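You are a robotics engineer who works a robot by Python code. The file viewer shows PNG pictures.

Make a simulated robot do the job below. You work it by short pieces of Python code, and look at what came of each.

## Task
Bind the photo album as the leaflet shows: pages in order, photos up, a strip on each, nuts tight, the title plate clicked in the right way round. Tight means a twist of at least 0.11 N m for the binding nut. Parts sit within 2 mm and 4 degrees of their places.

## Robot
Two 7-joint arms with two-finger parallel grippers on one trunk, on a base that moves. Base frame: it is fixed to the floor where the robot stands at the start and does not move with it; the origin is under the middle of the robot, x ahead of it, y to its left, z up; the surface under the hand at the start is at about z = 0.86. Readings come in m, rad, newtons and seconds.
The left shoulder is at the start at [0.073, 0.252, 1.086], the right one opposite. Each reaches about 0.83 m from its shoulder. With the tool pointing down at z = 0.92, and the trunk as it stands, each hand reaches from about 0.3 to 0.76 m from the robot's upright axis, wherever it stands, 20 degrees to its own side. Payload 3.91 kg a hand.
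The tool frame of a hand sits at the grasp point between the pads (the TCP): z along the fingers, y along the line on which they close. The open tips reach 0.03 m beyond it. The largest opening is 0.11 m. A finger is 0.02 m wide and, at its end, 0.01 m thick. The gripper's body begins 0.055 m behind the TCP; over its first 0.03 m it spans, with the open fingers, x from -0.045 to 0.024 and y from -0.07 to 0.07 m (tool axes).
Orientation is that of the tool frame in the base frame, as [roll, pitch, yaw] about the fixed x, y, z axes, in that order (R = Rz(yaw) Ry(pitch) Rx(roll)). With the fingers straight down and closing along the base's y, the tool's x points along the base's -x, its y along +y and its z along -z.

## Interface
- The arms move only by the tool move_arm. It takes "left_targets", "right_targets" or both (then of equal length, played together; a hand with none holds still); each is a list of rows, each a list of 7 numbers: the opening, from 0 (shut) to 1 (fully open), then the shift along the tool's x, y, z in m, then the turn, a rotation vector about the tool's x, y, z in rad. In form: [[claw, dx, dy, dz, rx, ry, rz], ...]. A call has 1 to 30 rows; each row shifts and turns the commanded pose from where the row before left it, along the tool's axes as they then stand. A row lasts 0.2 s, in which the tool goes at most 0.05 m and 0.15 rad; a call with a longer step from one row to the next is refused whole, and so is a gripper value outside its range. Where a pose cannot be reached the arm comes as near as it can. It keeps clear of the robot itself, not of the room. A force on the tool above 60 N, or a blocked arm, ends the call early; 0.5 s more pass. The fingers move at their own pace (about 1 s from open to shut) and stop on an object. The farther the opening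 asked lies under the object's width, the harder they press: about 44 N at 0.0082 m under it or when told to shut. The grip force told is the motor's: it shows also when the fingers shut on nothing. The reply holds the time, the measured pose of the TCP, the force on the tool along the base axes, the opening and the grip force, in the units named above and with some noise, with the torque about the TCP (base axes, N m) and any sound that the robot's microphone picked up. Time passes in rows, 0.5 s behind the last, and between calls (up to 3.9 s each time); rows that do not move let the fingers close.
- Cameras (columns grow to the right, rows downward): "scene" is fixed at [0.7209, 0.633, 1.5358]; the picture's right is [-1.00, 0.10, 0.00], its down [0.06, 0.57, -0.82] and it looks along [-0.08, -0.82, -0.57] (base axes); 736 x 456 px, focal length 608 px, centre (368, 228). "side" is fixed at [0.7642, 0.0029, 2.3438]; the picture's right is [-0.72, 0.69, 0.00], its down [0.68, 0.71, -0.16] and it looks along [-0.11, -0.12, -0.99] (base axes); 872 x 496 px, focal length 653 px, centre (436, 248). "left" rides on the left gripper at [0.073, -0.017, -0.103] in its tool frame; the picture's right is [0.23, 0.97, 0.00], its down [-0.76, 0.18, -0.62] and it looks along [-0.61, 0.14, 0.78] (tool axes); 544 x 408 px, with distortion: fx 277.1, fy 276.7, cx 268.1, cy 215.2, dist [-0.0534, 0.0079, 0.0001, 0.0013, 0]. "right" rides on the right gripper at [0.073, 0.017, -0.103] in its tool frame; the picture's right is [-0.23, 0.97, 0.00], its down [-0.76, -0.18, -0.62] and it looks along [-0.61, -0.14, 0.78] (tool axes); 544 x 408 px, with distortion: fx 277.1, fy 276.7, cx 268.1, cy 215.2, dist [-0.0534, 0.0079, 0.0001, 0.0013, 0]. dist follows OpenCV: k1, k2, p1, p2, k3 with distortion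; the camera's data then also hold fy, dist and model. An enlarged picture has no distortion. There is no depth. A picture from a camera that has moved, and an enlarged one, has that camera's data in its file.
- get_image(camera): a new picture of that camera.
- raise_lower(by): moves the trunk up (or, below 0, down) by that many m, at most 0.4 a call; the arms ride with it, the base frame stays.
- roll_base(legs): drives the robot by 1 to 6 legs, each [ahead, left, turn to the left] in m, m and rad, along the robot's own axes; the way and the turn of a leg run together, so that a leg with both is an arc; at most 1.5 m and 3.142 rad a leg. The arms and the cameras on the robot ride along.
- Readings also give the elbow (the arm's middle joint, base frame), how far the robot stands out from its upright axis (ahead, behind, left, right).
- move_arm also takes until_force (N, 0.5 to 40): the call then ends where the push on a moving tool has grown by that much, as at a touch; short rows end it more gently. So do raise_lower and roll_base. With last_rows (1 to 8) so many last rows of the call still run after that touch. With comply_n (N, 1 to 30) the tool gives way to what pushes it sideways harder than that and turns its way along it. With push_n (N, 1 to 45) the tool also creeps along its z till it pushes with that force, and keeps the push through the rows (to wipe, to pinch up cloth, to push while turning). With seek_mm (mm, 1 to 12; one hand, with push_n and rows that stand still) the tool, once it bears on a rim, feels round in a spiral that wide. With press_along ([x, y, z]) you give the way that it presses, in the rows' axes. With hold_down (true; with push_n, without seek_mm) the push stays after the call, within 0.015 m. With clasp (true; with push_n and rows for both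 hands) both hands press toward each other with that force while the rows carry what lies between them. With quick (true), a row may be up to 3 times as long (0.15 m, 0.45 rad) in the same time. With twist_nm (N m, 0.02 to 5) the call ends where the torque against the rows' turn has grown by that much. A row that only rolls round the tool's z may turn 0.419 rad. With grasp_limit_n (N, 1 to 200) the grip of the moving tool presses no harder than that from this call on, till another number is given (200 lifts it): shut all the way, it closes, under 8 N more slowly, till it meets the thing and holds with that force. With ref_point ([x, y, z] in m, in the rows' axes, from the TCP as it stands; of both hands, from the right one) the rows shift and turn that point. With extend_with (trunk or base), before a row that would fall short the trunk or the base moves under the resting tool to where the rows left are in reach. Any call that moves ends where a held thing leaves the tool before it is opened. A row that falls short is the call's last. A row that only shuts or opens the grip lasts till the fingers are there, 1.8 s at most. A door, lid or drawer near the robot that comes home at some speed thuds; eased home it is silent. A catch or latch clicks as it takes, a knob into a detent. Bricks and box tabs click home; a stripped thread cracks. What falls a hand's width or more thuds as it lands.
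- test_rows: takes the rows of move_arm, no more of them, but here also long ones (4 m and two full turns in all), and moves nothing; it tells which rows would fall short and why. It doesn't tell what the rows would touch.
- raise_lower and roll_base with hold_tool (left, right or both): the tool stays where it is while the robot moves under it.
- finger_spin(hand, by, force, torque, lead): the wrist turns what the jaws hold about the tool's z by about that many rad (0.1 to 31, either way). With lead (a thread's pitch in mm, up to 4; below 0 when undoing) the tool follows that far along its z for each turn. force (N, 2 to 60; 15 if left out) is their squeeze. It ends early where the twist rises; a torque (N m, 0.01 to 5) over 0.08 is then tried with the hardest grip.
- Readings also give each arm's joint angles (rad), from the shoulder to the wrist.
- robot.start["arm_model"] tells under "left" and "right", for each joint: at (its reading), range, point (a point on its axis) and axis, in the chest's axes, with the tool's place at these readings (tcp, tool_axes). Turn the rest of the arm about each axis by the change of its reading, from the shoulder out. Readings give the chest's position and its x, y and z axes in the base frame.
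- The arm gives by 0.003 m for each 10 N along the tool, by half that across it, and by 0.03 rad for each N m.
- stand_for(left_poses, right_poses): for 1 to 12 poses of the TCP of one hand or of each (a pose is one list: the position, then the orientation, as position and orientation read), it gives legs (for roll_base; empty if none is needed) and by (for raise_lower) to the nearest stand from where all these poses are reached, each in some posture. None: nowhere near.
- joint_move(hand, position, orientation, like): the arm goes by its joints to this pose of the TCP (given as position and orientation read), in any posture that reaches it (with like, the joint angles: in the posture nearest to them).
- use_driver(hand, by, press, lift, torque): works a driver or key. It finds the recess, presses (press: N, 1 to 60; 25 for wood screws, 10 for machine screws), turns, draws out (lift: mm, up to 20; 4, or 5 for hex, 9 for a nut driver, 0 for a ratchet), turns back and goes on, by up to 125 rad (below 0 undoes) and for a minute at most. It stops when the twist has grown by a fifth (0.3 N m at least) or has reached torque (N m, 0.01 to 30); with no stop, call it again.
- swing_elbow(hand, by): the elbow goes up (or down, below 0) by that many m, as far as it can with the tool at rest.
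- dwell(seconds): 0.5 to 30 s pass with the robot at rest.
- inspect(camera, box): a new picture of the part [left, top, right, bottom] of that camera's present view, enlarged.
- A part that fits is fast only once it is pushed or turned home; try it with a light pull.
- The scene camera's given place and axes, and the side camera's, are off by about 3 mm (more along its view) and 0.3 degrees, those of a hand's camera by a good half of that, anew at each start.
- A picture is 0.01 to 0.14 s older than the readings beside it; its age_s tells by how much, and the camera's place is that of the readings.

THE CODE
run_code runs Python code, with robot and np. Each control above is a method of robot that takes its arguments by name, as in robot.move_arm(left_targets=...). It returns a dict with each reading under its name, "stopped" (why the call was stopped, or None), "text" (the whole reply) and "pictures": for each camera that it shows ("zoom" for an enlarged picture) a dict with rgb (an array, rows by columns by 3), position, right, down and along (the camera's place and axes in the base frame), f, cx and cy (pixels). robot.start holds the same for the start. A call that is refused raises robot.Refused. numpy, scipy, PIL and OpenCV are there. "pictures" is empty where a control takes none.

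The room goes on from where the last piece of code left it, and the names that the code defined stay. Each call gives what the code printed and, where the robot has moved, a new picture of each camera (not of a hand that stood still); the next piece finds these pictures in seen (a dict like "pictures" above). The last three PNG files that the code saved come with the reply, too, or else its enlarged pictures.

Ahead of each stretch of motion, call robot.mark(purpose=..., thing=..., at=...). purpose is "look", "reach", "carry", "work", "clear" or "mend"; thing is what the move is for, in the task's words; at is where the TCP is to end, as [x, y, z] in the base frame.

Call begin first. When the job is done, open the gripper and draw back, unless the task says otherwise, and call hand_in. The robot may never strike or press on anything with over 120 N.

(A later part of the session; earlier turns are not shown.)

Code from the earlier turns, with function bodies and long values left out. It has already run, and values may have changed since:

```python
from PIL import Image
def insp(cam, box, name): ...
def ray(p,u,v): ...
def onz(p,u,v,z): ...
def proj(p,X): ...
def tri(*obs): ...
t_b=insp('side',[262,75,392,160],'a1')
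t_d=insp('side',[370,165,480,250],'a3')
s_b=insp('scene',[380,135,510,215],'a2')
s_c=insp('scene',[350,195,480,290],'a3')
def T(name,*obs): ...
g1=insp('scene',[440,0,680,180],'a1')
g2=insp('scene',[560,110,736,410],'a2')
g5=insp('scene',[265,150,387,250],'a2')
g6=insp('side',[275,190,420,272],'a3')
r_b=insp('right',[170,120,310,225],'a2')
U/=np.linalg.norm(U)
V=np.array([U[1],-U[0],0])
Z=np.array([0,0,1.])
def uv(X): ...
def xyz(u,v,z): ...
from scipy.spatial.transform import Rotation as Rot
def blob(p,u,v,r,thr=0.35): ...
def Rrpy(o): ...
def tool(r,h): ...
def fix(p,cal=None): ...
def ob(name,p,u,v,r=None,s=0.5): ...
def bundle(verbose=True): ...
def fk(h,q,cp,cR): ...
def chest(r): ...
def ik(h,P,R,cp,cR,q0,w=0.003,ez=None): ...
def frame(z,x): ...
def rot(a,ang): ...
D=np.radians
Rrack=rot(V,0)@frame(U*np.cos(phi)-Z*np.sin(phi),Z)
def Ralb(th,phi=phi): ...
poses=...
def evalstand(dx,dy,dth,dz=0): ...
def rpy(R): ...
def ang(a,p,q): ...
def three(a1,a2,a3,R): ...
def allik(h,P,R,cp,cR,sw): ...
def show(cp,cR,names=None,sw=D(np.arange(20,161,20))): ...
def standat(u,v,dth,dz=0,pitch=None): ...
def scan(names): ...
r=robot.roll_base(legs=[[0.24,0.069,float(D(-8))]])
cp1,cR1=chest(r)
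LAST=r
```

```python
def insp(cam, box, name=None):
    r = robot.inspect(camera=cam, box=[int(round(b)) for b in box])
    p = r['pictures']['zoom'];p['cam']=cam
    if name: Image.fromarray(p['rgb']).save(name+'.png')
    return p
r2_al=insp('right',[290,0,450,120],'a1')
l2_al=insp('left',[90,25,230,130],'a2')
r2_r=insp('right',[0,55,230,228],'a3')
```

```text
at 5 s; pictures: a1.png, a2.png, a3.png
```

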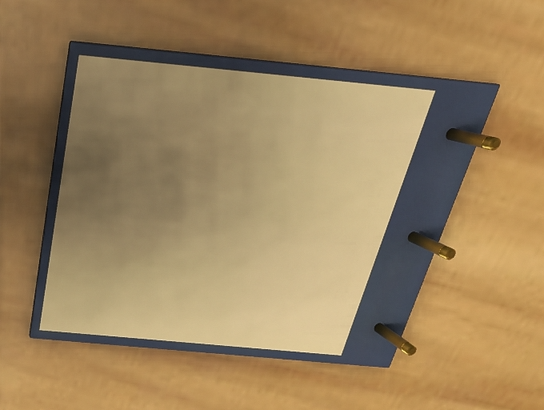

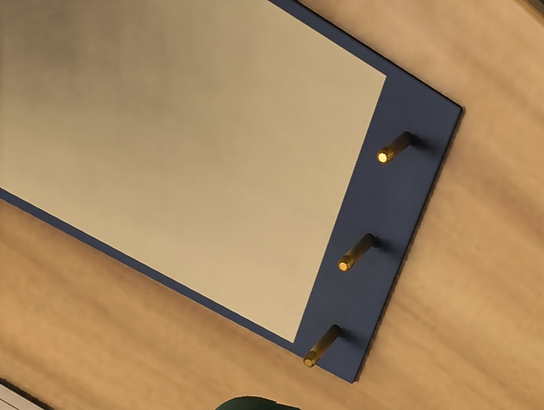

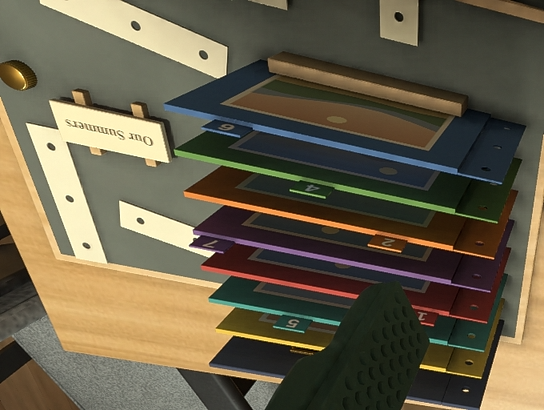

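```python
for n,a in [('pa0',(40,330.5)),('pa1',(78.5,55.5)),('pa2',(435.5,90.5)),('pa3',(341.5,355))]: ob(n,r2_al,*a,s=0.8)
for n,a in [('p2',(497,143.5)),('p1',(451.5,254)),('p0',(412.5,351))]: ob(n,r2_al,*a,s=1.5)
for n,a in [('pa2',(386.5,75.5)),('pa3',(294.5,343))]: ob(n,l2_al,*a,s=0.8)
for n,a in [('p2',(382.5,157.5)),('p1',(343,266.5)),('p0',(308,362.5))]: ob(n,l2_al,*a,s=0.7)
for n,a in [('s5_1',(136.5,25.5)),('s5_2',(204,55)),('s6_0',(51.5,146)),('s6_1',(70.5,198.5)),('s6_2',(86,245)),('s7_0',(140.5,221)),('s1_0',(399,16.5))]: ob(n,r2_r,*a,r=4.8)
PT=bundle()
r2_e=insp('right',[60,85,150,220],'a1')
t_e=insp('side',[268,120,390,190],'a2')
r2_h=insp('right',[165,90,245,230],'a3')
```

```text
rms 0.2857054375021984 1.135536822427639
{'scene': array([-0.0012,  0.0032, -0.0007, -0.0034,  0.0006,  0.0024]), 'side': array([ 0.0005,  0.0014, -0.0038, -0.0006,  0.0031,  0.0027]), 'left': array([-0.0013, -0.0012, -0.0031,  0.0009, -0.0021, -0.0006]), 'right': array([-0.0001,  0.0005, -0.0016,  0.0003,  0.0007, -0.0003])}
s1_0 [ 0.5648 -0.3029  0.8787] [0.0669 0.6373 0.8787] [1.5 1.3 1.9]
s1_1 [ 0.5268 -0.2769  0.8787] [0.067  0.5913 0.8787] [1.5 1.3 1.9]
s1_2 [ 0.4887 -0.251   0.8787] [0.0671 0.5453 0.8787] [1.5 1.3 1.9]
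s2_0 [ 0.5111 -0.3772  0.8787] [-0.0247  0.6347  0.8787] [1.6 1.4 1.9]
s2_1 [ 0.4731 -0.3513  0.8787] [-0.0246  0.5887  0.8787] [1.6 1.4 1.9]
s2_2 [ 0.4351 -0.3254  0.8787] [-0.0246  0.5427  0.8787] [1.6 1.4 1.9]
s3_0 [ 0.4921 -0.4095  0.8787] [-0.0621  0.6372  0.8787] [1.6 1.4 1.9]
s3_1 [ 0.4541 -0.3837  0.8787] [-0.0621  0.5912  0.8787] [1.6 1.4 1.9]
s3_2 [ 0.4161 -0.3577  0.8787] [-0.062   0.5452  0.8787] [1.6 1.4 1.9]
s4_0 [ 0.4679 -0.4451  0.8787] [-0.1051  0.6371  0.8787] [1.6 1.4 1.9]
s4_1 [ 0.4298 -0.4192  0.8787] [-0.1051  0.5911  0.8787] [1.6 1.4 1.9]
s4_2 [ 0.3918 -0.3933  0.8787] [-0.105   0.5451  0.8787] [1.6 1.4 1.9]
br_0 [ 0.4436 -0.4808  0.8804] [-0.1483  0.6371  0.8804] [1.6 1.4 1.9]
br_1 [ 0.4056 -0.4549  0.8804] [-0.1483  0.5911  0.8804] [1.6 1.4 1.9]
br_2 [ 0.3676 -0.429   0.8804] [-0.1482  0.5451  0.8804] [1.6 1.4 1.9]
s5_0 [ 0.4661 -0.5228  0.8705] [-0.1704  0.6793  0.8705] [1.7 1.4 2. ]
s5_1 [ 0.4993 -0.4909  0.8705] [-0.1254  0.6889  0.8705] [1.6 1.4 2. ]
s5_2 [ 0.5324 -0.459   0.8705] [-0.0804  0.6984  0.8705] [1.6 1.4 2. ]
s6_0 [ 0.5397 -0.6296  0.8705] [-0.2174  0.8002  0.8705] [1.7 1.5 2. ]
s6_1 [ 0.5777 -0.6554  0.8705] [-0.2174  0.8462  0.8705] [1.7 1.5 2. ]
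s6_2 [ 0.6158 -0.6812  0.8705] [-0.2173  0.8922  0.8705] [1.8 1.5 2. ]
s7_0 [ 0.6157 -0.6146  0.8705] [-0.1623  0.8547  0.8705] [1.7 1.5 2. ]
s7_1 [ 0.649  -0.5829  0.8705] [-0.1174  0.8644  0.8705] [1.7 1.5 2. ]
p0 [0.778  0.0595 0.9099] [0.4865 0.61   0.9099] [1.5 1.4 1.9]
p1 [0.7367 0.0795 0.9099] [0.4798 0.5646 0.9099] [1.5 1.4 1.9]
p2 [0.6952 0.0995 0.9099] [0.4731 0.5191 0.9099] [1.5 1.3 1.9]
pa0 [ 0.71   -0.1199  0.8648] [0.2999 0.6546 0.8648] [1.5 1.4 1.9]
pa1 [ 0.5972 -0.0661  0.8648] [0.281  0.5311 0.8648] [1.5 1.4 1.9]
pa2 [0.6735 0.0926 0.8648] [0.4552 0.505  0.8648] [1.5 1.4 1.9]
pa3 [0.786  0.0386 0.8648] [0.4737 0.6284 0.8648] [1.5 1.4 1.9]
top_blue [ 0.5519 -0.4223  0.9937] [-0.0391  0.6938  0.9937] [1.7 1.8 2.3]
top_green [ 0.5751 -0.4383  0.9929] [-0.0392  0.722   0.9929] [1.7 1.8 2.3]
top_orange [ 0.5981 -0.4543  0.993 ] [-0.0395  0.75    0.993 ] [1.7 1.8 2.3]
top_purple [ 0.6214 -0.4701  0.993 ] [-0.0395  0.7782  0.993 ] [1.7 1.8 2.4]
top_red [ 0.6446 -0.4854  0.9937] [-0.0391  0.806   0.9937] [1.7 1.8 2.4]
top_teal [ 0.6675 -0.5008  0.9933] [-0.0391  0.8336  0.9933] [1.7 1.8 2.4]
top_yellow [ 0.6906 -0.5167  0.9936] [-0.0392  0.8616  0.9936] [1.7 1.8 2.4]
top_cover [ 0.7114 -0.537   1.0027] [-0.0443  0.8903  1.0027] [1.7 1.9 2.4]
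at 5 s; pictures: a1.png, a2.png, a3.png
```

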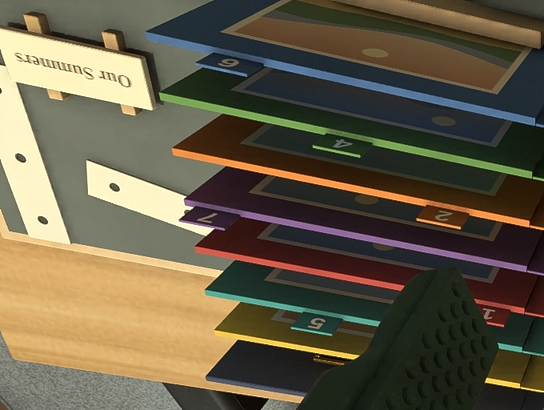

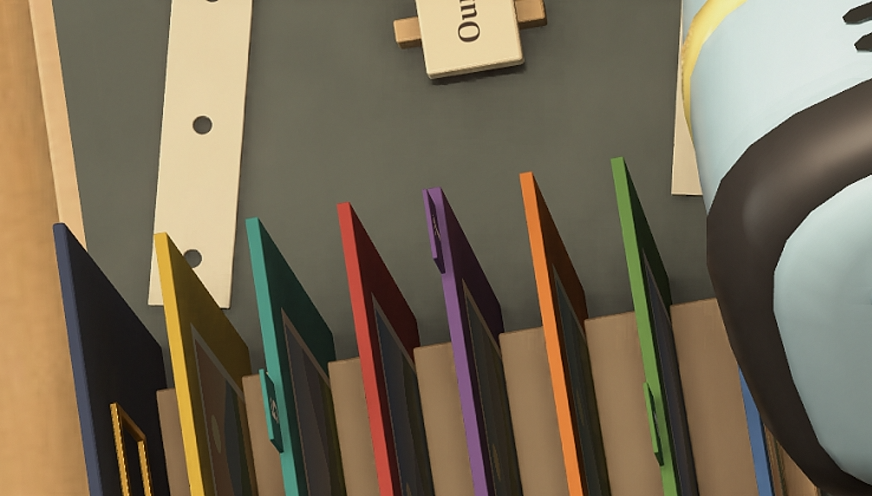

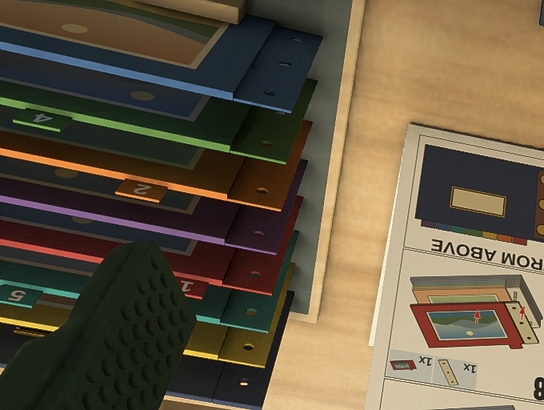

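```python
def Tc(name,*obs):
    X,e=tri(*[(fix(p),u,v) for p,u,v in obs]); print(name,uv(X),np.round(np.array(e)*1000,1)); return X
Tc('pur top hole',(r2_h,259,232.5),(g5,299,133));Tc('or top hole',(r2_h,261.5,190),(g5,359,150));Tc('red top hole',(r2_h,255.5,273),(g5,239,116));Tc('yel top hole',(r2_h,248,346.5),(g5,124,83));Tc('teal',(r2_h,251.5,311),(g5,181.5,99));Tc('cover hole',(r2_h,244,382.5),(g5,72,58))
Tc('blue holes',(r2_h,273.5,97),(g5,485.5,186));Tc('blue holes',(r2_h,285.5,64.5),(g5,487,286));Tc('blue holes',(r2_h,297.5,39),(g5,488,383))
Tc('blue hinge top',(r2_h,291,112.5),(g5,465,166),(g6,641.5,254));Tc('blue hinge bot',(r2_h,321.5,36),(g5,471,432),(g6,668,314))
Tc('green free top near',(r2_e,160.5,96),(t_e,623.5,157));Tc('or free top near',(r2_e,173.5,149.5),(t_e,532.5,172));Tc('red free',(r2_e,195.5,246),(t_e,349.5,202.5));Tc('teal free',(r2_e,205,290),(t_e,259,218))
zt=0.994
print('free ends (mid thickness)')
for n,a in dict(green=(617.5,158),orange=(526.5,173),purple=(435.5,188.3),red=(343.5,203.3),teal=(253,218.8),yellow=(161,233.8)).items(): print(n,uv(onz(fix(t_e),*a,zt)))
print('cover',uv(onz(fix(t_e),59.5,224,1.003)))
print('steps (mid thickness)')
for n,a in dict(blue=(633,176),green=(554.5,189),orange=(475,202),purple=(396,215),red=(316.5,229),teal=(237.5,242),yellow=(159,255.5)).items(): print(n,uv(onz(fix(g6),*a,zt)))
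print('hinge ends')
for n,a in dict(blue=(641.5,254),green=(562.5,268),orange=(483.5,281.5),purple=(404.5,295),red=(325,308.5),teal=(245.5,322),yellow=(166.5,335.5)).items(): print(n,uv(onz(fix(g6),*a,zt)))
print('cover',uv(onz(fix(g6),85,350,1.003)),uv(onz(fix(g6),73,263,1.003)))
print('rack',uv(onz(fix(g6),680,176,0.897)),uv(onz(fix(t_e),672,305,0.897)))
print('plate',[uv(onz(fix(t_b),*a,0.881)) for a in[(412,138),(489,126),(518,313),(441,325)]])
Tc('plate c',(t_b,412,138),(r2_e,0,75)) if 0 else None
Tc('plate c',(t_b,441,325),(r2_e,154,110.5));Tc('plate c',(t_b,518,313),(r2_e,141.5,55))
Tc('nut1',(s_c,336,241),(t_d,450,311),(r_b,275,281));Tc('nut2',(s_c,417.5,338),(t_d,593,384),(r_b,406.5,211));Tc('nut3',(s_b,190,70),(t_b,508.5,69))
Tc('tray corner',(s_c,461,420),(t_d,664,429),(r_b,477,160))
print([uv(onz(fix(t_b),*a,0.875)) for a in[(87,77),(108,90)]])
```

```text
pur top hole [0.1524 0.7787 0.9779] [0.2 0.2]
or top hole [0.1517 0.7516 0.9775] [0.1 0.1]
red top hole [0.1524 0.8069 0.9778] [0.3 0.3]
yel top hole [0.1516 0.8637 0.9774] [0.1 0.1]
teal [0.152  0.8351 0.9778] [0.1 0.1]
cover hole [0.1518 0.8894 0.9826] [0.6 0.6]
blue holes [0.1536 0.6954 0.9792] [1.3 1.3]
blue holes [0.152  0.6955 0.932 ] [0.4 0.4]
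blue holes [0.1515 0.696  0.8848] [0.2 0.2]
blue hinge top [0.1651 0.6961 0.9937] [0.6 0.3 0.4]
blue hinge bot [0.1645 0.6961 0.8687] [0.5 0.4 0.5]
green free top near [-0.0369  0.7203  0.9985] [0.9 0.9]
or free top near [-0.0378  0.7482  0.9964] [0.7 0.7]
red free [-0.0386  0.8043  0.9949] [0.4 0.4]
teal free [-0.0382  0.8318  0.996 ] [0.3 0.3]
free ends (mid thickness)
green [-0.0392  0.7219  0.994 ]
orange [-0.0393  0.7499  0.994 ]
purple [-0.0393  0.7779  0.994 ]
red [-0.0394  0.8061  0.994 ]
teal [-0.0392  0.8338  0.994 ]
yellow [-0.0394  0.8619  0.994 ]
cover [-0.0445  0.8901  1.003 ]
steps (mid thickness)
blue [0.1369 0.6943 0.994 ]
green [0.1368 0.7222 0.994 ]
orange [0.1366 0.7504 0.994 ]
purple [0.1364 0.7785 0.994 ]
red [0.1366 0.8067 0.994 ]
teal [0.1364 0.8346 0.994 ]
yellow [0.1364 0.8624 0.994 ]
hinge ends
blue [0.165  0.6958 0.994 ]
green [0.1651 0.7239 0.994 ]
orange [0.1651 0.7518 0.994 ]
purple [0.1651 0.7798 0.994 ]
red [0.1651 0.8079 0.994 ]
teal [0.165  0.8359 0.994 ]
yellow [0.165  0.8638 0.994 ]
cover [0.167  0.8907 1.003 ] [0.1359 0.8906 1.003 ]
rack [0.1186 0.6815 0.897 ] [-0.0211  0.7187  0.897 ]
plate [array([-0.1976,  0.787 ,  0.881 ]), array([-0.1973,  0.7555,  0.881 ]), array([-0.1171,  0.7558,  0.881 ]), array([-0.1174,  0.787 ,  0.881 ])]
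plate c [-0.116   0.7869  0.8838] [0.4 0.4]
plate c [-0.1185  0.7558  0.8781] [0.4 0.4]
nut1 [0.1284 0.5927 0.8792] [1.1 0.3 1.2]
nut2 [0.1668 0.5425 0.8792] [0.9 0.3 1. ]
nut3 [-0.2206  0.7446  0.8792] [0.4 0.4]
tray corner [0.187  0.5171 0.8668] [0.5 0.6 0.3]
[array([-0.2487,  0.9142,  0.875 ]), array([-0.2417,  0.9065,  0.875 ])]
at 5 s; pictures: none, as the robot has not moved
```

```python
from PIL import ImageDraw
def boxpts(lo,hi): return np.array([[x,y,z] for x in(lo[0],hi[0]) for y in(lo[1],hi[1]) for z in(lo[2],hi[2])])
EDG=[(0,1),(2,3),(4,5),(6,7),(0,2),(1,3),(4,6),(5,7),(0,4),(1,5),(2,6),(3,7)]
def handboxes(gap,sy=1):
    Mc=np.array([[-0.23*sy,0.97,0],[-0.76,-0.18*sy,-0.62],[-0.61,-0.14*sy,0.78]]).T
    B={'body':boxpts([-.024,-.07,-.085],[.024,.07,-.055]),'blue':boxpts([-.026,-.06,-.125],[.026,.06,-.08]),'drv':boxpts([-.047,-.02,-.11],[-.024,.02,-.062]),
       'f1':boxpts([-.01,gap/2,-.0],[.01,gap/2+.01,.03]),'f2':boxpts([-.01,-gap/2-.01,-.0],[.01,-gap/2,.03]),
       'f1b':boxpts([-.012,gap/2,-.055],[.012,gap/2+.017,0]),'f2b':boxpts([-.012,-gap/2-.017,-.055],[.012,-gap/2,0]),
       'cam':np.array([.073,.017*sy,-.103])+boxpts([-.014,-.014,-.028],[.014,.014,0])@Mc.T,'flange':boxpts([-.036,-.036,-.16],[.036,.036,-.125])}
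    return B
def overlay(p,P,R,gap,name,sy=1,scale=1):
    im=Image.fromarray(p['rgb']);d=ImageDraw.Draw(im);q=fix(p)
    for k,b in handboxes(gap,sy).items():
        w=proj(q,P+b@R.T)
        for i,j in EDG:d.line([tuple(w[i]),tuple(w[j])],fill=(255,0,0) if k=='cam' else (255,255,0))
    im.save(name)
overlay(g1,*tool(robot.start,'right'),0.11,'a1.png')
h2=insp('side',[380,150,510,275])
overlay(h2,*tool(LAST,'right'),0.11,'a2.png')
overlay(g2,*tool(robot.start,'left'),0.11,'a3.png',sy=-1)
```

```text
at 5 s; pictures: a1.png, a2.png, a3.png
```

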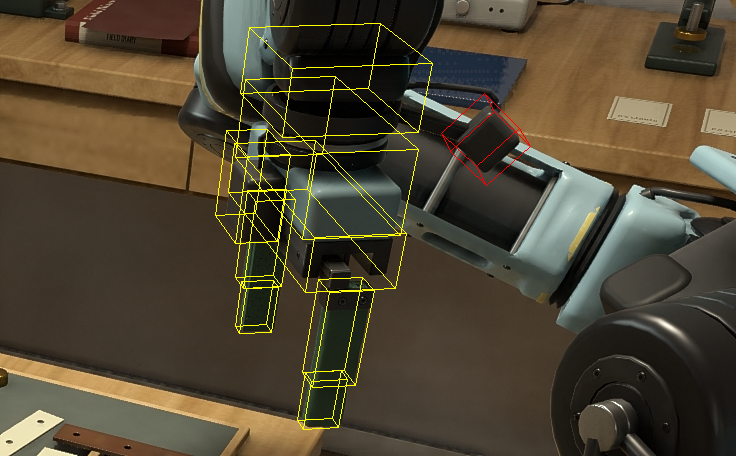

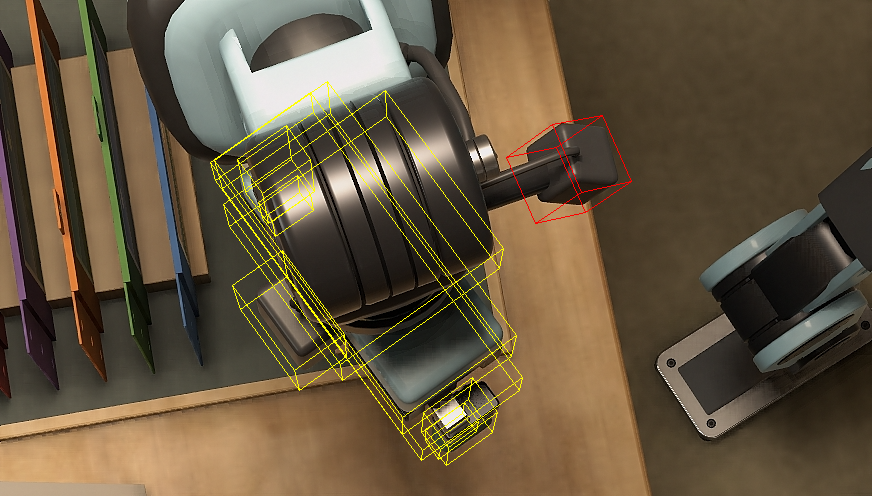

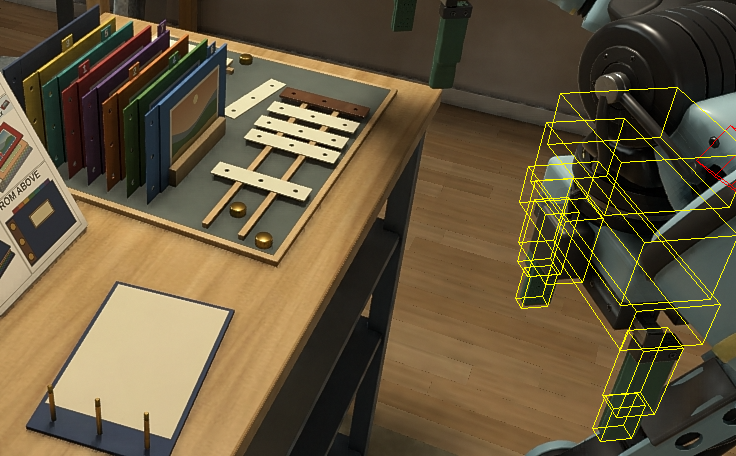

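```python
from scipy.spatial.transform import Slerp, RotationSpline
from scipy.interpolate import PchipInterpolator
def handboxes(gap,sy=1):
    Mc=np.array([[-0.23*sy,0.97,0],[-0.76,-0.18*sy,-0.62],[-0.61,-0.14*sy,0.78]]).T
    return {'body':boxpts([-.024,-.056,-.125],[.024,.056,-.055]),'drv':boxpts([-.046,-.02,-.108],[-.024,.02,-.062]),
       'f1':boxpts([-.01,gap/2,0],[.01,gap/2+.01,.03]),'f2':boxpts([-.01,-gap/2-.01,0],[.01,-gap/2,.03]),
       'f1b':boxpts([-.012,gap/2,-.068],[.012,gap/2+.016,0.002]),'f2b':boxpts([-.012,-gap/2-.016,-.068],[.012,-gap/2,0.002]),
       'cam':np.array([.073,.017*sy,-.103])+boxpts([-.012,-.012,-.026],[.012,.012,0])@Mc.T}
def surf(b,n=6):
    g=np.linspace(0,1,n);G=np.array([[a,b_,c] for a in g for b_ in g for c in g if min(a,b_,c)==0 or max(a,b_,c)==1])
    return b[0]+G[:,:1]*(b[4]-b[0])+G[:,1:2]*(b[2]-b[0])+G[:,2:]*(b[1]-b[0])
def cyl(a,b,r0,r1,n=6,m=16):
    F=frame(b-a,[.3,.5,.81]);t=np.linspace(0,1,n);an=np.linspace(0,2*np.pi,m,endpoint=False)
    return np.array([a+(b-a)*s+(r0+(r1-r0)*s)*(F[:,0]*np.cos(x)+F[:,1]*np.sin(x)) for s in t for x in an])
UVZ=np.stack([U,V,Z],1)  # (left-handed list, only used for boxes)
ENV={}
def ebox(n,lo,hi): ENV[n]=(UVZ@((np.array(lo)+hi)/2),UVZ,(np.array(hi)-np.array(lo))/2)
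PV=dict(blue=0.6938,green=0.7219,orange=0.7499,purple=0.7779,red=0.8061,teal=0.8338,yellow=0.8619,cover=0.8901)
for n,v in PV.items():
    if n=='cover': ebox(n,[-.0445,v-.005,.868],[.167,v+.003,1.003])
    else: ebox(n,[-.0393,v-.0025,.868],[.165,v+.003,1.006 if n!='blue' else 0.994])
ebox('rack',[-.022,.681,.868],[.119,.905,.898]);ebox('tray',[-.249,.517,.86],[.187,.915,.868]);ebox('table',[-.3,.452,.5],[.69,1.045,.86])
ebox('rimL',[.18,.517,.86],[.187,.915,.873]);ebox('rimR',[-.249,.517,.86],[-.242,.915,.873]);ebox('rimF',[-.249,.517,.86],[.187,.524,.873])
ebox('rails',[-.17,.563,.868],[.176,.619,.876]);ebox('plate',[-.198,.745,.868],[-.117,.797,.882])
for n in('s1','s2','s3','s4','br'):
    c=uv(PT[n+'_1']);ebox(n,[c[0]-.0135,c[1]-.062,.876],[c[0]+.0135,c[1]+.062,c[2]])
for n,c in dict(nut1=(.1284,.5927),nut2=(.1668,.5425),nut3=(-.2206,.7446)).items(): ebox(n,[c[0]-.01,c[1]-.01,.868],[c[0]+.01,c[1]+.01,.88])
a=xyz(.436,.74,.865);b=xyz(.436,.894,1.131);F=frame(b-a,U);ENV['leaflet']=((a+b)/2,F,np.array([.21,.004,np.linalg.norm(b-a)/2]))
AV=PT['p0']-PT['p2'];AV[2]=0;AV/=np.linalg.norm(AV);AU=np.cross(Z,AV)
def setstack(top):
    c=PT['p1']-AU*0.09;c[2]=(0.86+top)/2;ENV['album']=(c,np.stack([AU,AV,Z],1),np.array([.105,.067,(top-.86)/2]))
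setstack(0.8648)
c=PT['p1'].copy();c[2]=.885;ENV['posts']=(c,np.stack([AU,AV,Z],1),np.array([.0025,.0485,.025]))
def sd(X,e):
    q=np.abs((X-e[0])@e[1])-e[2];return np.linalg.norm(np.maximum(q,0),axis=1)+np.minimum(q.max(1),0)
_hc={}
def cloud(P,R,gap,E=None,held=None):
    k=round(gap,3)
    if k not in _hc:
        _hc[k]={n:surf(b) for n,b in handboxes(k).items()};_hc[k]['flange']=cyl(np.array([0,0,-.125]),np.array([0,0,-.16]),.036,.036,3)
    C={n:P+x@R.T for n,x in _hc[k].items()}
    if held is not None:C['held']=P+surf(held,9)@R.T
    W=P-0.19*R[:,2]
    if E is None:
        g=np.random.RandomState(0).normal(size=(150,3));C['wrist']=W+.052*g/np.linalg.norm(g,axis=1)[:,None]
    else:
        f=(W-E)/np.linalg.norm(W-E);a=np.cross(f,R[:,2]);a/=np.linalg.norm(a)+1e-9
        C['wrist']=cyl(W-a*.04,W+a*.04,.04,.04,4);C['fore']=np.vstack([cyl(W-f*.05,W-f*.16,.058,.064,5),cyl(W-f*.17,E,.05,.05,4),cyl(E-Z*.055,E+Z*.055,.05,.05,2)])
    return C
def clear(P,R,gap,E=None,held=None,skip=(),n=4):
    out=[]
    for k,X in cloud(P,R,gap,E,held).items():
        for m,e in ENV.items():
            if m in skip or (k,m) in skip: continue
            out.append((round(float(sd(X,e).min())*1000,1),k,m))
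    return sorted(out)[:n]
RU=U+0.003*V;RU/=np.linalg.norm(RU);RV=np.cross(RU,Z)
def page_grasp(n,a=0.068,phi=D(2),out=0.005):
    u0=-0.0445 if n=='cover' else -0.0393
    P=xyz(u0,PV[n],0.868+a)-RU*out;R=frame(RU*np.cos(phi)-Z*np.sin(phi),Z)
    hole=xyz(u0,PV[n],0.9355 if n=='cover' else 0.931)+RU*(0.152-u0)+RV*(0 if n=='cover' else 0.0015)
    return P,R,R.T@(hole-P),R.T@np.stack([Z,RV,RU],1)   # mid hole and page axes (top, back, towards hinge) in the tool frame
def page_pose(hole_t,F_t,X,th):
    Fw=frame(AU*np.cos(th)-Z*np.sin(th),AV);R=Fw@F_t.T
    return X-R@hole_t,R
def elbows(P,R,sw=(60,80,100,120)):
    o={}
    for s,q,mg,E in allik('right',P,R,cp1,cR1,D(np.array(sw))):
        if q[5]>0 and q[2]<0.8:o[round(np.degrees(s))]=(q,E)
    return o
P,R,ht,Ft=page_grasp('purple');print(ht)
for s,(q,E) in elbows(P,R).items(): print('rack',s,np.round(q,2),uv(E),clear(P,R,0.014,E,skip=['purple']))
for h,th in((0.913,10),(0.895,12),(0.88,14),(0.875,16)):
    X=PT['p1'].copy();X[2]=h;Pa,Ra=page_pose(ht,Ft,X,D(th))
    for s,(q,E) in elbows(Pa,Ra).items(): print('alb',h,th,s,np.round(q,2),np.round(uv(E),2),clear(Pa,Ra,0.004,E,skip=['purple']))
```

```text
[0.0019 0.0015 0.1964]
rack 60 [ 0.42  0.86 -0.05  1.   -0.72  1.5  -1.79] [-0.2284  0.4807  1.0279] [(3.2, 'f2b', 'orange'), (3.8, 'f1b', 'red'), (8.0, 'f2', 'orange'), (8.6, 'f1', 'red')]
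rack 80 [ 0.48  1.01 -0.41  1.   -0.4   1.41 -1.94] [-0.2504  0.494   1.0639] [(3.2, 'f2b', 'orange'), (3.8, 'f1b', 'red'), (8.0, 'f2', 'orange'), (8.6, 'f1', 'red')]
rack 100 [ 0.69  1.14 -0.91  1.   -0.06  1.37 -2.11] [-0.259   0.5143  1.1023] [(3.2, 'f2b', 'orange'), (3.8, 'f1b', 'red'), (8.0, 'f2', 'orange'), (8.6, 'f1', 'red')]
rack 120 [ 1.08  1.19 -1.57  1.    0.27  1.39 -2.28] [-0.2532  0.5394  1.1383] [(3.2, 'f2b', 'orange'), (3.8, 'f1b', 'red'), (8.0, 'f2', 'orange'), (8.6, 'f1', 'red')]
alb 0.913 10 60 [ 0.6   0.74 -0.78  1.84 -1.12  0.58  0.28] [-0.17  0.5   1.  ] [(6.7, 'cam', 'blue'), (14.5, 'wrist', 'blue'), (20.4, 'cam', 'green'), (28.5, 'fore', 'blue')]
alb 0.913 10 80 [ 0.93  0.88 -1.25  1.84 -0.53  0.36 -0.15] [-0.18  0.55  1.07] [(6.7, 'cam', 'blue'), (18.1, 'wrist', 'blue'), (18.2, 'fore', 'blue'), (20.4, 'cam', 'green')]
alb 0.913 10 100 [ 1.35  0.9  -1.81  1.84  0.46  0.35 -0.99] [-0.16  0.6   1.13] [(3.1, 'wrist', 'blue'), (6.7, 'cam', 'blue'), (10.9, 'fore', 'blue'), (20.4, 'cam', 'green')]
alb 0.913 10 120 [ 1.71  0.77 -2.3   1.84  1.09  0.56 -1.46] [-0.12  0.63  1.19] [(6.7, 'cam', 'blue'), (8.5, 'wrist', 'blue'), (9.7, 'fore', 'blue'), (20.4, 'cam', 'green')]
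alb 0.895 12 60 [ 0.6   0.73 -0.79  1.82 -1.17  0.58  0.31] [-0.17  0.5   1.  ] [(7.8, 'cam', 'blue'), (13.3, 'wrist', 'blue'), (21.4, 'cam', 'green'), (27.4, 'body', 'rails')]
alb 0.895 12 80 [ 0.93  0.87 -1.26  1.82 -0.61  0.36 -0.09] [-0.18  0.55  1.06] [(7.8, 'cam', 'blue'), (18.4, 'fore', 'blue'), (18.4, 'wrist', 'blue'), (21.4, 'cam', 'green')]
alb 0.895 12 100 [ 1.35  0.88 -1.81  1.82  0.42  0.33 -0.95] [-0.16  0.6   1.13] [(3.5, 'wrist', 'blue'), (7.8, 'cam', 'blue'), (11.2, 'fore', 'blue'), (21.4, 'cam', 'green')]
alb 0.895 12 120 [ 1.69  0.76 -2.29  1.82  1.08  0.53 -1.46] [-0.11  0.63  1.19] [(6.9, 'fore', 'blue'), (7.8, 'cam', 'blue'), (8.7, 'wrist', 'blue'), (21.4, 'cam', 'green')]
alb 0.88 14 60 [ 0.61  0.73 -0.81  1.81 -1.22  0.59  0.36] [-0.17  0.5   1.  ] [(9.4, 'cam', 'blue'), (12.1, 'wrist', 'blue'), (22.5, 'cam', 'green'), (23.1, 'body', 'rails')]
alb 0.88 14 80 [ 0.94  0.86 -1.27  1.81 -0.7   0.35 -0.  ] [-0.17  0.55  1.06] [(9.4, 'cam', 'blue'), (17.8, 'fore', 'blue'), (19.1, 'wrist', 'blue'), (22.5, 'cam', 'green')]
alb 0.88 14 100 [ 1.35  0.87 -1.81  1.81  0.37  0.3  -0.91] [-0.16  0.6   1.13] [(4.0, 'wrist', 'blue'), (9.4, 'cam', 'blue'), (11.4, 'fore', 'blue'), (22.5, 'cam', 'green')]
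alb 0.88 14 120 [ 1.69  0.75 -2.29  1.81  1.09  0.5  -1.46] [-0.11  0.63  1.19] [(6.6, 'fore', 'blue'), (8.9, 'wrist', 'blue'), (9.4, 'cam', 'blue'), (22.5, 'cam', 'green')]
alb 0.875 16 60 [ 0.63  0.73 -0.81  1.83 -1.31  0.59  0.45] [-0.17  0.51  1.  ] [(10.9, 'wrist', 'blue'), (11.3, 'cam', 'blue'), (24.0, 'cam', 'green'), (28.4, 'body', 'rimL')]
alb 0.875 16 80 [ 0.96  0.87 -1.28  1.83 -0.83  0.34  0.14] [-0.17  0.56  1.07] [(11.3, 'cam', 'blue'), (18.4, 'fore', 'blue'), (20.8, 'wrist', 'blue'), (24.0, 'cam', 'green')]
alb 0.875 16 100 [ 1.37  0.87 -1.82  1.83  0.31  0.26 -0.82] [-0.15  0.6   1.13] [(4.7, 'wrist', 'blue'), (11.3, 'cam', 'blue'), (11.4, 'fore', 'blue'), (24.0, 'cam', 'green')]
alb 0.875 16 120 [ 1.71  0.74 -2.3   1.83  1.11  0.45 -1.46] [-0.11  0.63  1.19] [(9.1, 'wrist', 'blue'), (10.8, 'fore', 'blue'), (11.3, 'cam', 'blue'), (24.0, 'cam', 'green')]
at 5 s; pictures: none, as the robot has not moved
```

```python
CMD={h:[*tool(LAST,h),0.11] for h in('left','right')}
def path(h,wps,vmax=0.045,wmax=0.135,acc=0.35,n=None,start=None):
    W=[tuple(start or CMD[h])]+list(wps)
    P=np.array([UVZ.T@w[0] for w in W]);Rs=Rot.from_matrix([w[1] for w in W]);G=np.array([w[2] for w in W])
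    dl=np.maximum(np.linalg.norm(np.diff(P,axis=0),axis=1)/vmax,(Rs[:-1].inv()*Rs[1:]).magnitude()/wmax)+1e-3
    s=np.r_[0,np.cumsum(dl**0.7)];ss=np.linspace(0,s[-1],400)
    if len(W)>2:
        Pp=PchipInterpolator(s,P)(ss);rv=(Rs*Rs[0].inv()).as_rotvec()
        if np.linalg.norm(rv,axis=1).max()<2.6: Rr=Rot.from_rotvec(PchipInterpolator(s,rv)(ss))*Rs[0]
        else: Rr=Slerp(s,Rs)(ss)
    else: Pp=P[0]+np.outer(ss/s[-1],P[1]-P[0]);Rr=Slerp(s,Rs)(ss)
    L=np.r_[0,np.cumsum(np.maximum(np.linalg.norm(np.diff(Pp,axis=0),axis=1)/vmax,(Rr[:-1].inv()*Rr[1:]).magnitude()/wmax)+1e-6)]
    def prof(N):
        k=np.arange(N)+.5;v=np.minimum(1,np.minimum(acc*(k+.5),acc*(N-k+.5)));return v
    N=1
    while prof(N).sum()<L[-1]:N+=1
    N=max(N,n or 0);v=prof(N);t=np.cumsum(v)/v.sum()*L[-1]
    si=np.interp(t,L,ss);si[-1]=ss[-1]
    sl=Slerp(ss,Rr)
    return [(UVZ@np.array([np.interp(x,ss,Pp[:,j]) for j in range(3)]),sl(x).as_matrix(),float(np.interp(x,s,G))) for x in si]
def rows(h,pp,start=None):
    P,R,_=start or CMD[h];out=[]
    for p,r,g in pp:
        out.append([float(np.clip(g/0.11,0,1))]+[float(x) for x in R.T@(p-P)]+[float(x) for x in Rot.from_matrix(R.T@r).as_rotvec()]);P,R=p,r
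    return out
def check(pp,held=None,skip=(),sw=None,n=3,gap=None):
    best={}
    for i,(p,r,g) in enumerate(pp):
        E=None
        if sw:
            e=elbows(p,r,[sw]);E=e[sw][1] if sw in e else None
        for d,k,m in clear(p,r,g if gap is None else gap,E,held,skip,6):
            if (k,m) not in best or d<best[(k,m)][0]:best[(k,m)]=(d,i)
    print(len(pp),'rows',sorted((v[0],k,v[1]) for k,v in best.items())[:n])
def err(r,h='right'):
    P,R=tool(r,h);return P-CMD[h][0],Rot.from_matrix(R@CMD[h][1].T).as_rotvec()
def brief(r,h='right'):
    P,R=tool(r,h);e,w=err(r,h)
    print('t',r['t'],'uvz',uv(P),'err mm',np.round(uv(e)*1000,1),'rot',np.round(uv(w),4),'F',r[h+'_wrist_force'],'T',r[h+'_torque'],'gap',r[h+'_finger_gap'],r[h+'_grasp_force'],'\n   q',r[h+'_joint angles'],'elbow',np.round(uv(r[h+'_elbow']),3),'chest z',r['chest position'][2],'stopped',r['stopped'])
    known=('t:','left_','right_','trunk travel','robot x','stands out','chest ')
    for l in r['text'].split('\n'):
        if not l.startswith(known):print('   >>',l)
def run(pp,h='right',pl=None,**kw):
    global LAST,cp1,cR1
    a={h+'_targets':rows(h,pp)}
    if pl:a['left_targets']=rows('left',pl)
    r=robot.move_arm(**a,**kw);LAST=r;cp1,cR1=chest(r)
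    CMD[h]=list(pp[-1])
    if pl:CMD['left']=list(pl[-1])
    brief(r,h);return r
def mark(p,t,P): robot.mark(purpose=p,thing=t,at=[float(x) for x in P])
GP,GR,ht,Ft=page_grasp('purple',a=0.068,phi=D(3))
for s,(q,E) in elbows(GP,GR).items(): print('rack',s,clear(GP,GR,0.014,E,skip=['purple','orange','red']))
pre=GP-RU*0.055+Z*0.06
pp=path('right',[(xyz(0.02,0.70,1.17),Slerp([0,1],Rot.from_matrix([CMD['right'][1],GR]))(0.62).as_matrix(),0.05),(pre,GR,0.016)])
check(pp,sw=80)
pl=path('left',[(xyz(0.636,0.28,0.86),CMD['left'][1],0.11)],n=len(pp));print(len(pl))
print(robot.test_rows(right_targets=rows('right',pp),left_targets=rows('left',pl))['text'])
```

```text
rack 60 [(11.8, 'drv', 'plate'), (18.9, 'wrist', 'plate'), (24.8, 'wrist', 'rimR'), (25.0, 'flange', 'plate')]
rack 80 [(11.8, 'drv', 'plate'), (17.6, 'wrist', 'plate'), (21.5, 'wrist', 'rimR'), (25.0, 'flange', 'plate')]
rack 100 [(11.8, 'drv', 'plate'), (18.0, 'wrist', 'plate'), (18.5, 'wrist', 'rimR'), (23.4, 'wrist', 'tray')]
rack 120 [(11.8, 'drv', 'plate'), (17.1, 'wrist', 'plate'), (17.6, 'wrist', 'rimR'), (21.7, 'wrist', 'tray')]
20 rows [(17.3, ('f1', 'purple'), 17), (17.7, ('f2', 'orange'), 17), (25.3, ('f2', 'green'), 17)]
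20
every row is in reach
at 5 s; pictures: scene, side
```

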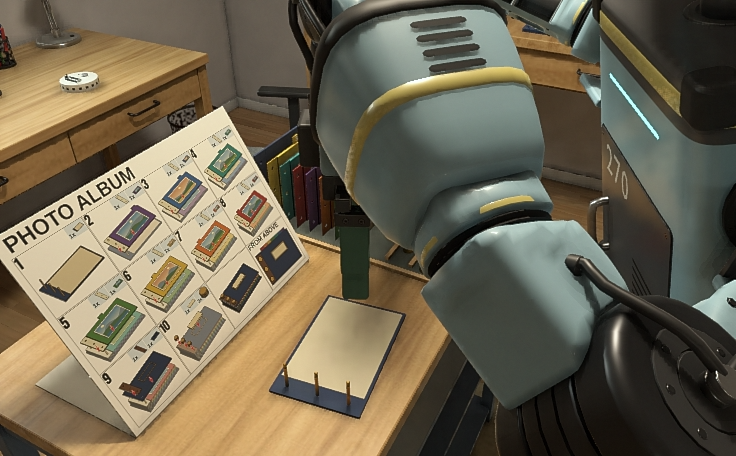

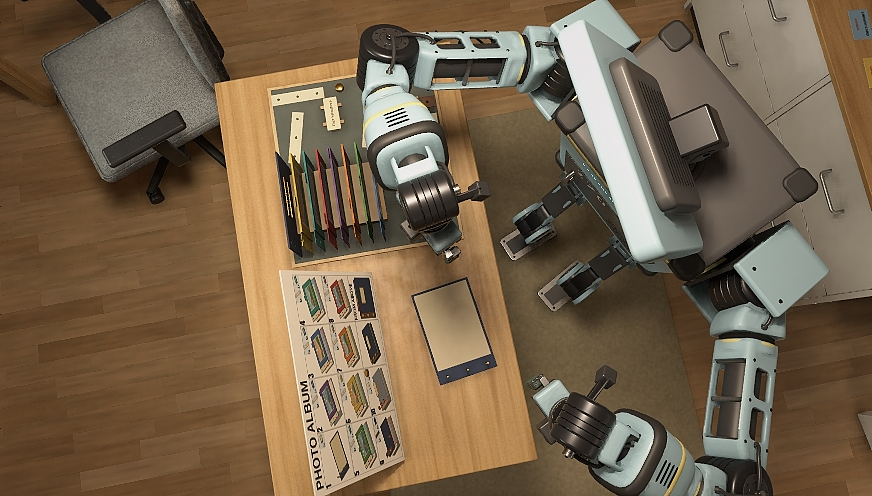

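```python
mark('reach','purple page 7',GP)
r=run(pp,pl=pl);brief(r,'left')
```

```text
t 9.2 uvz [-0.1003  0.7788  0.9977] err mm [-1.   1.1  1.7] rot [0.0013 0.0026 0.0006] F [1.3, -0.1, -0.9] T [0.0, -0.03, 0.06] gap 0.0159 0.0 
   q [1.227, 1.347, -1.665, 1.059, 0.255, 1.461, -2.19] elbow [-0.287  0.52   1.183] chest z 1.2412 stopped None
   >> left joints allow a turn about the tool's z of: [4.014, -2.094]
   >> right joints allow a turn about the tool's z of: [5.236, -0.873]
t 9.2 uvz [0.6353 0.2774 0.8613] err mm [-0.7 -2.6  1.3] rot [-0.0018  0.0009 -0.001 ] F [0.3, -0.3, 0.4] T [-0.01, -0.02, 0.03] gap 0.1102 0.0 
   q [1.351, 1.358, -1.751, 2.197, 1.101, -1.145, 0.953] elbow [0.742 0.024 1.193] chest z 1.2412 stopped None
   >> left joints allow a turn about the tool's z of: [4.014, -2.094]
   >> right joints allow a turn about the tool's z of: [5.236, -0.873]
at 9 s; pictures: scene, right, left, side
```

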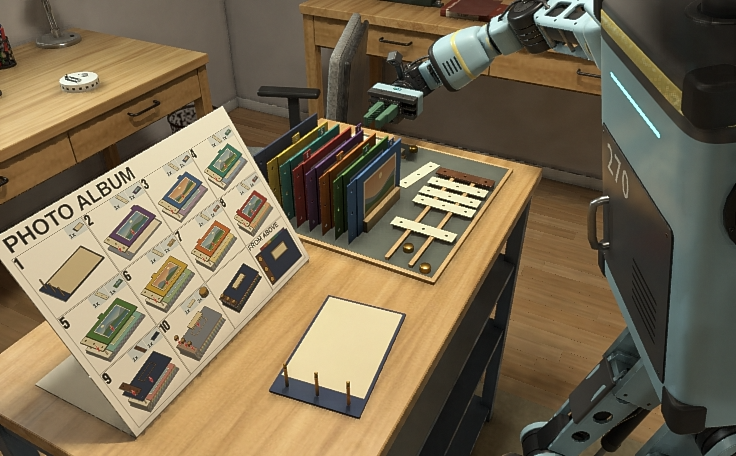

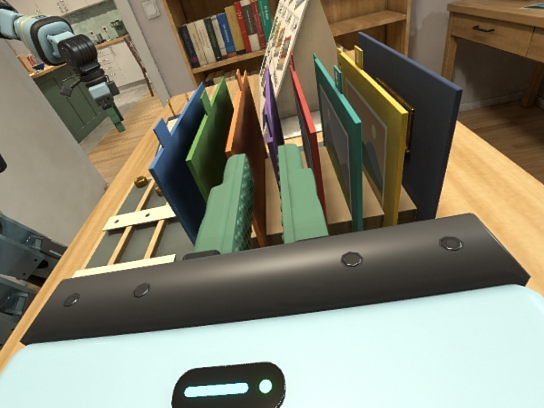

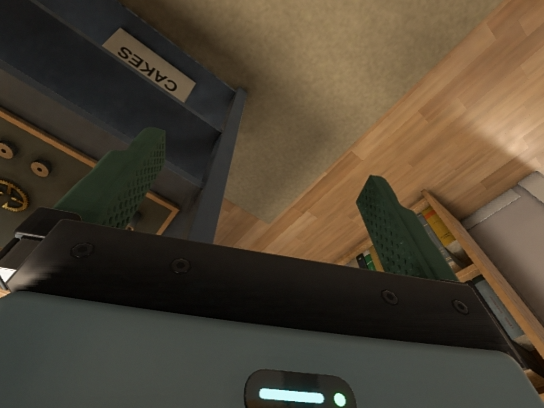

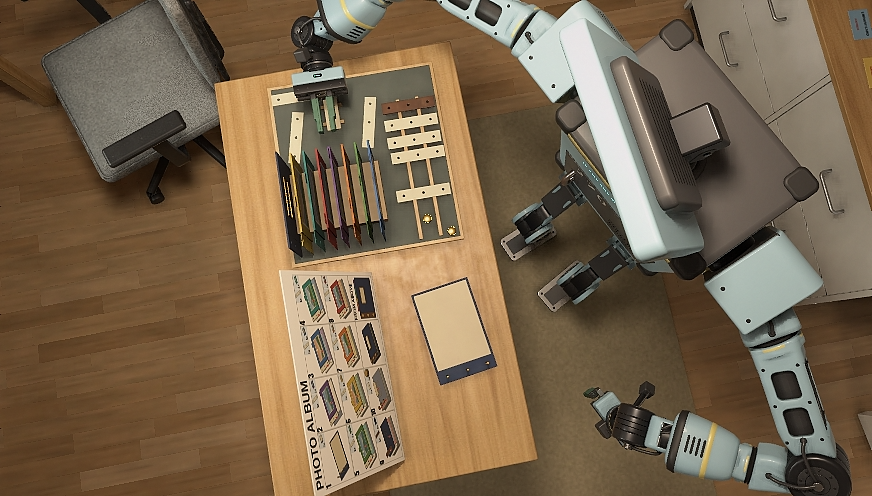

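```python
t3=insp('side',[270,85,400,165])
overlay(t3,*tool(LAST,'right'),0.0159,'a1.png')
Image.fromarray(t3['rgb']).save('a2.png')
r3=insp('right',[135,60,475,260],'a3')
print(robot.dwell(seconds=0.5)['right_position'] if 0 else '')
```

```text
at 9 s; pictures: a1.png, a2.png, a3.png
```

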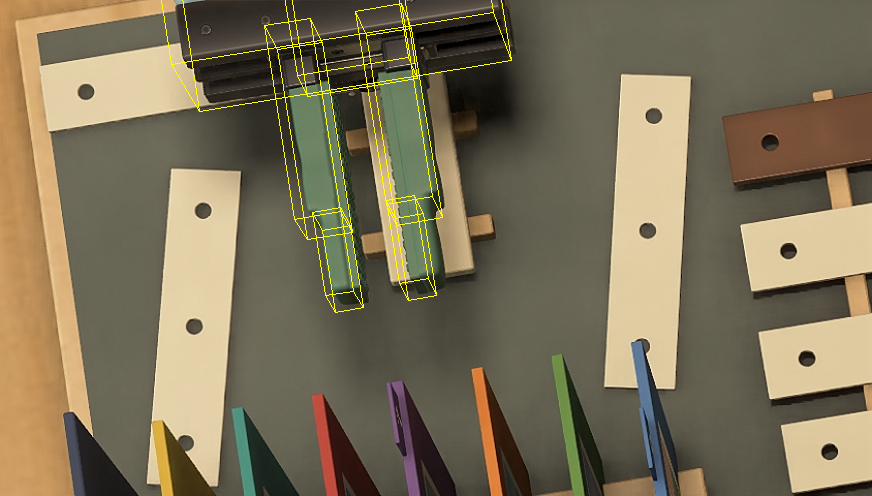

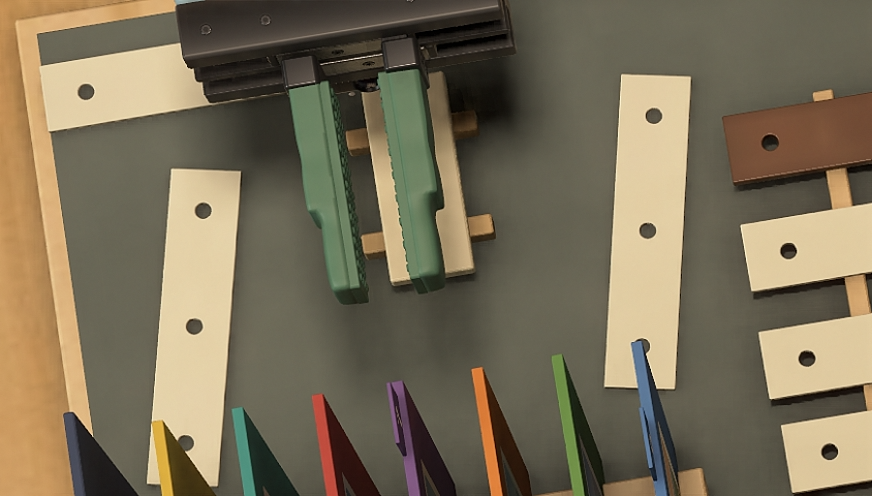

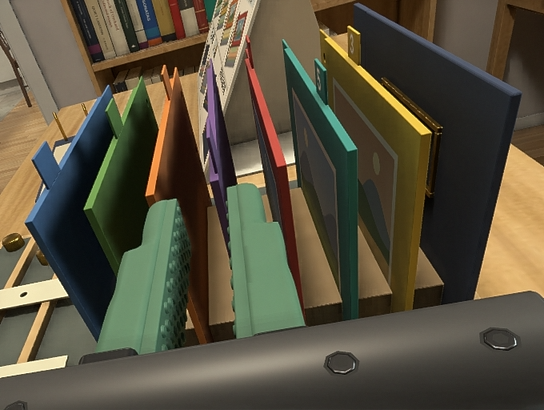

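```python
t4=insp('side',[250,55,396,138],'a1')
s4_=insp('scene',[330,60,453,136],'a2')
r4=insp('right',[20,190,520,330],'a3')
```

```text
at 9 s; pictures: a1.png, a2.png, a3.png
```

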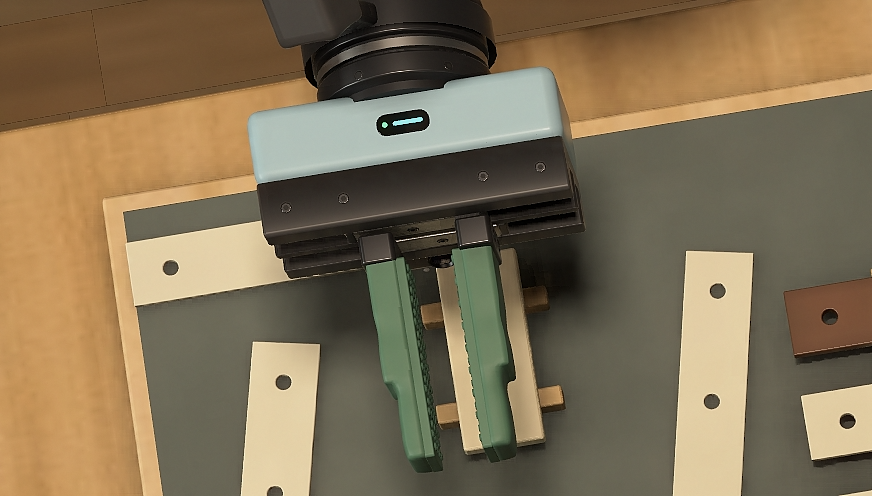

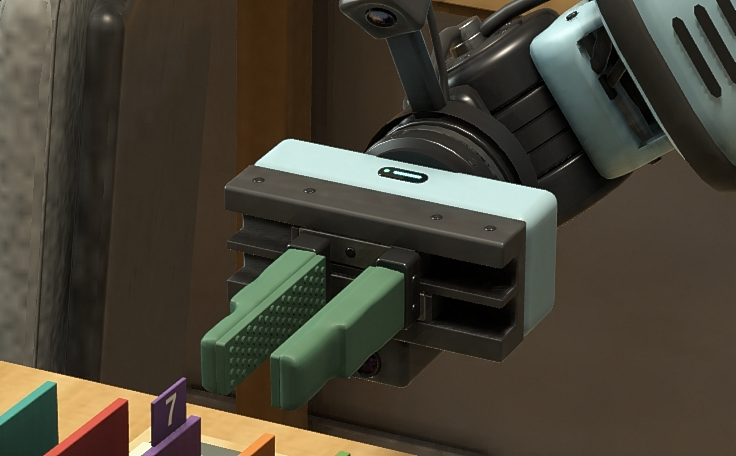

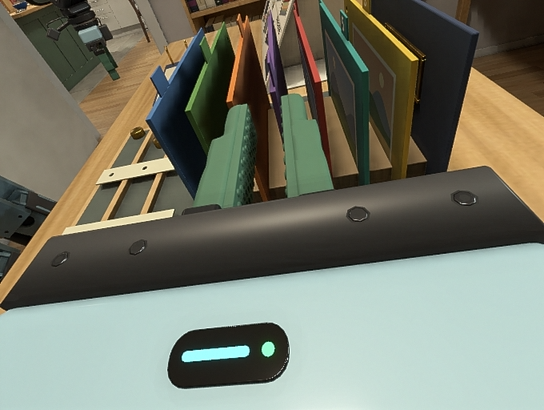

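```python
for i in range(3):
    g=robot.get_image(camera='right');print(g['pictures']['right']['position'],g['pictures']['right']['along'],[k for k in g if k not in('pictures',)])
print(r3['position'],r4['position'],LAST['right_position'])
def orth(M): uu,_,vt=np.linalg.svd(M);return uu@vt
def camM(p): return orth(np.stack([p['right'],p['down'],p['along']],1))
MOUNT={}
for h in('left','right'):
    Ms=[];cs=[]
    for rr in(robot.start,LAST):
        P,R=tool(rr,h);p=rr['pictures'][h];Ms.append(R.T@camM(p));cs.append(R.T@(p['position']-P))
    print(h,cs,Rot.from_matrix(Ms[0].T@Ms[1]).as_rotvec());MOUNT[h]=(np.mean(cs,0),orth(sum(Ms)))
print(MOUNT)
```

```text
[ 0.5466 -0.6106  1.0766] [ 0.3078  0.6998 -0.6446] ['stopped', 'text', 'taken']
[ 0.5466 -0.6106  1.0766] [ 0.3078  0.6998 -0.6446] ['stopped', 'text', 'taken']
[ 0.5466 -0.6106  1.0766] [ 0.3078  0.6998 -0.6446] ['stopped', 'text', 'taken']
[ 0.5466 -0.6106  1.0766] [ 0.5466 -0.6106  1.0766] [0.5878, -0.5207, 0.9977]
Traceback (most recent call last):
  File "code27", line 11, in <module>
    P,R=tool(rr,h);p=rr['pictures'][h];Ms.append(R.T@camM(p));cs.append(R.T@(p['position']-P))
                     ~~~~~~~~~~~~~~^^^
KeyError: 'left'
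at 9 s; pictures: none, as the robot has not moved
```

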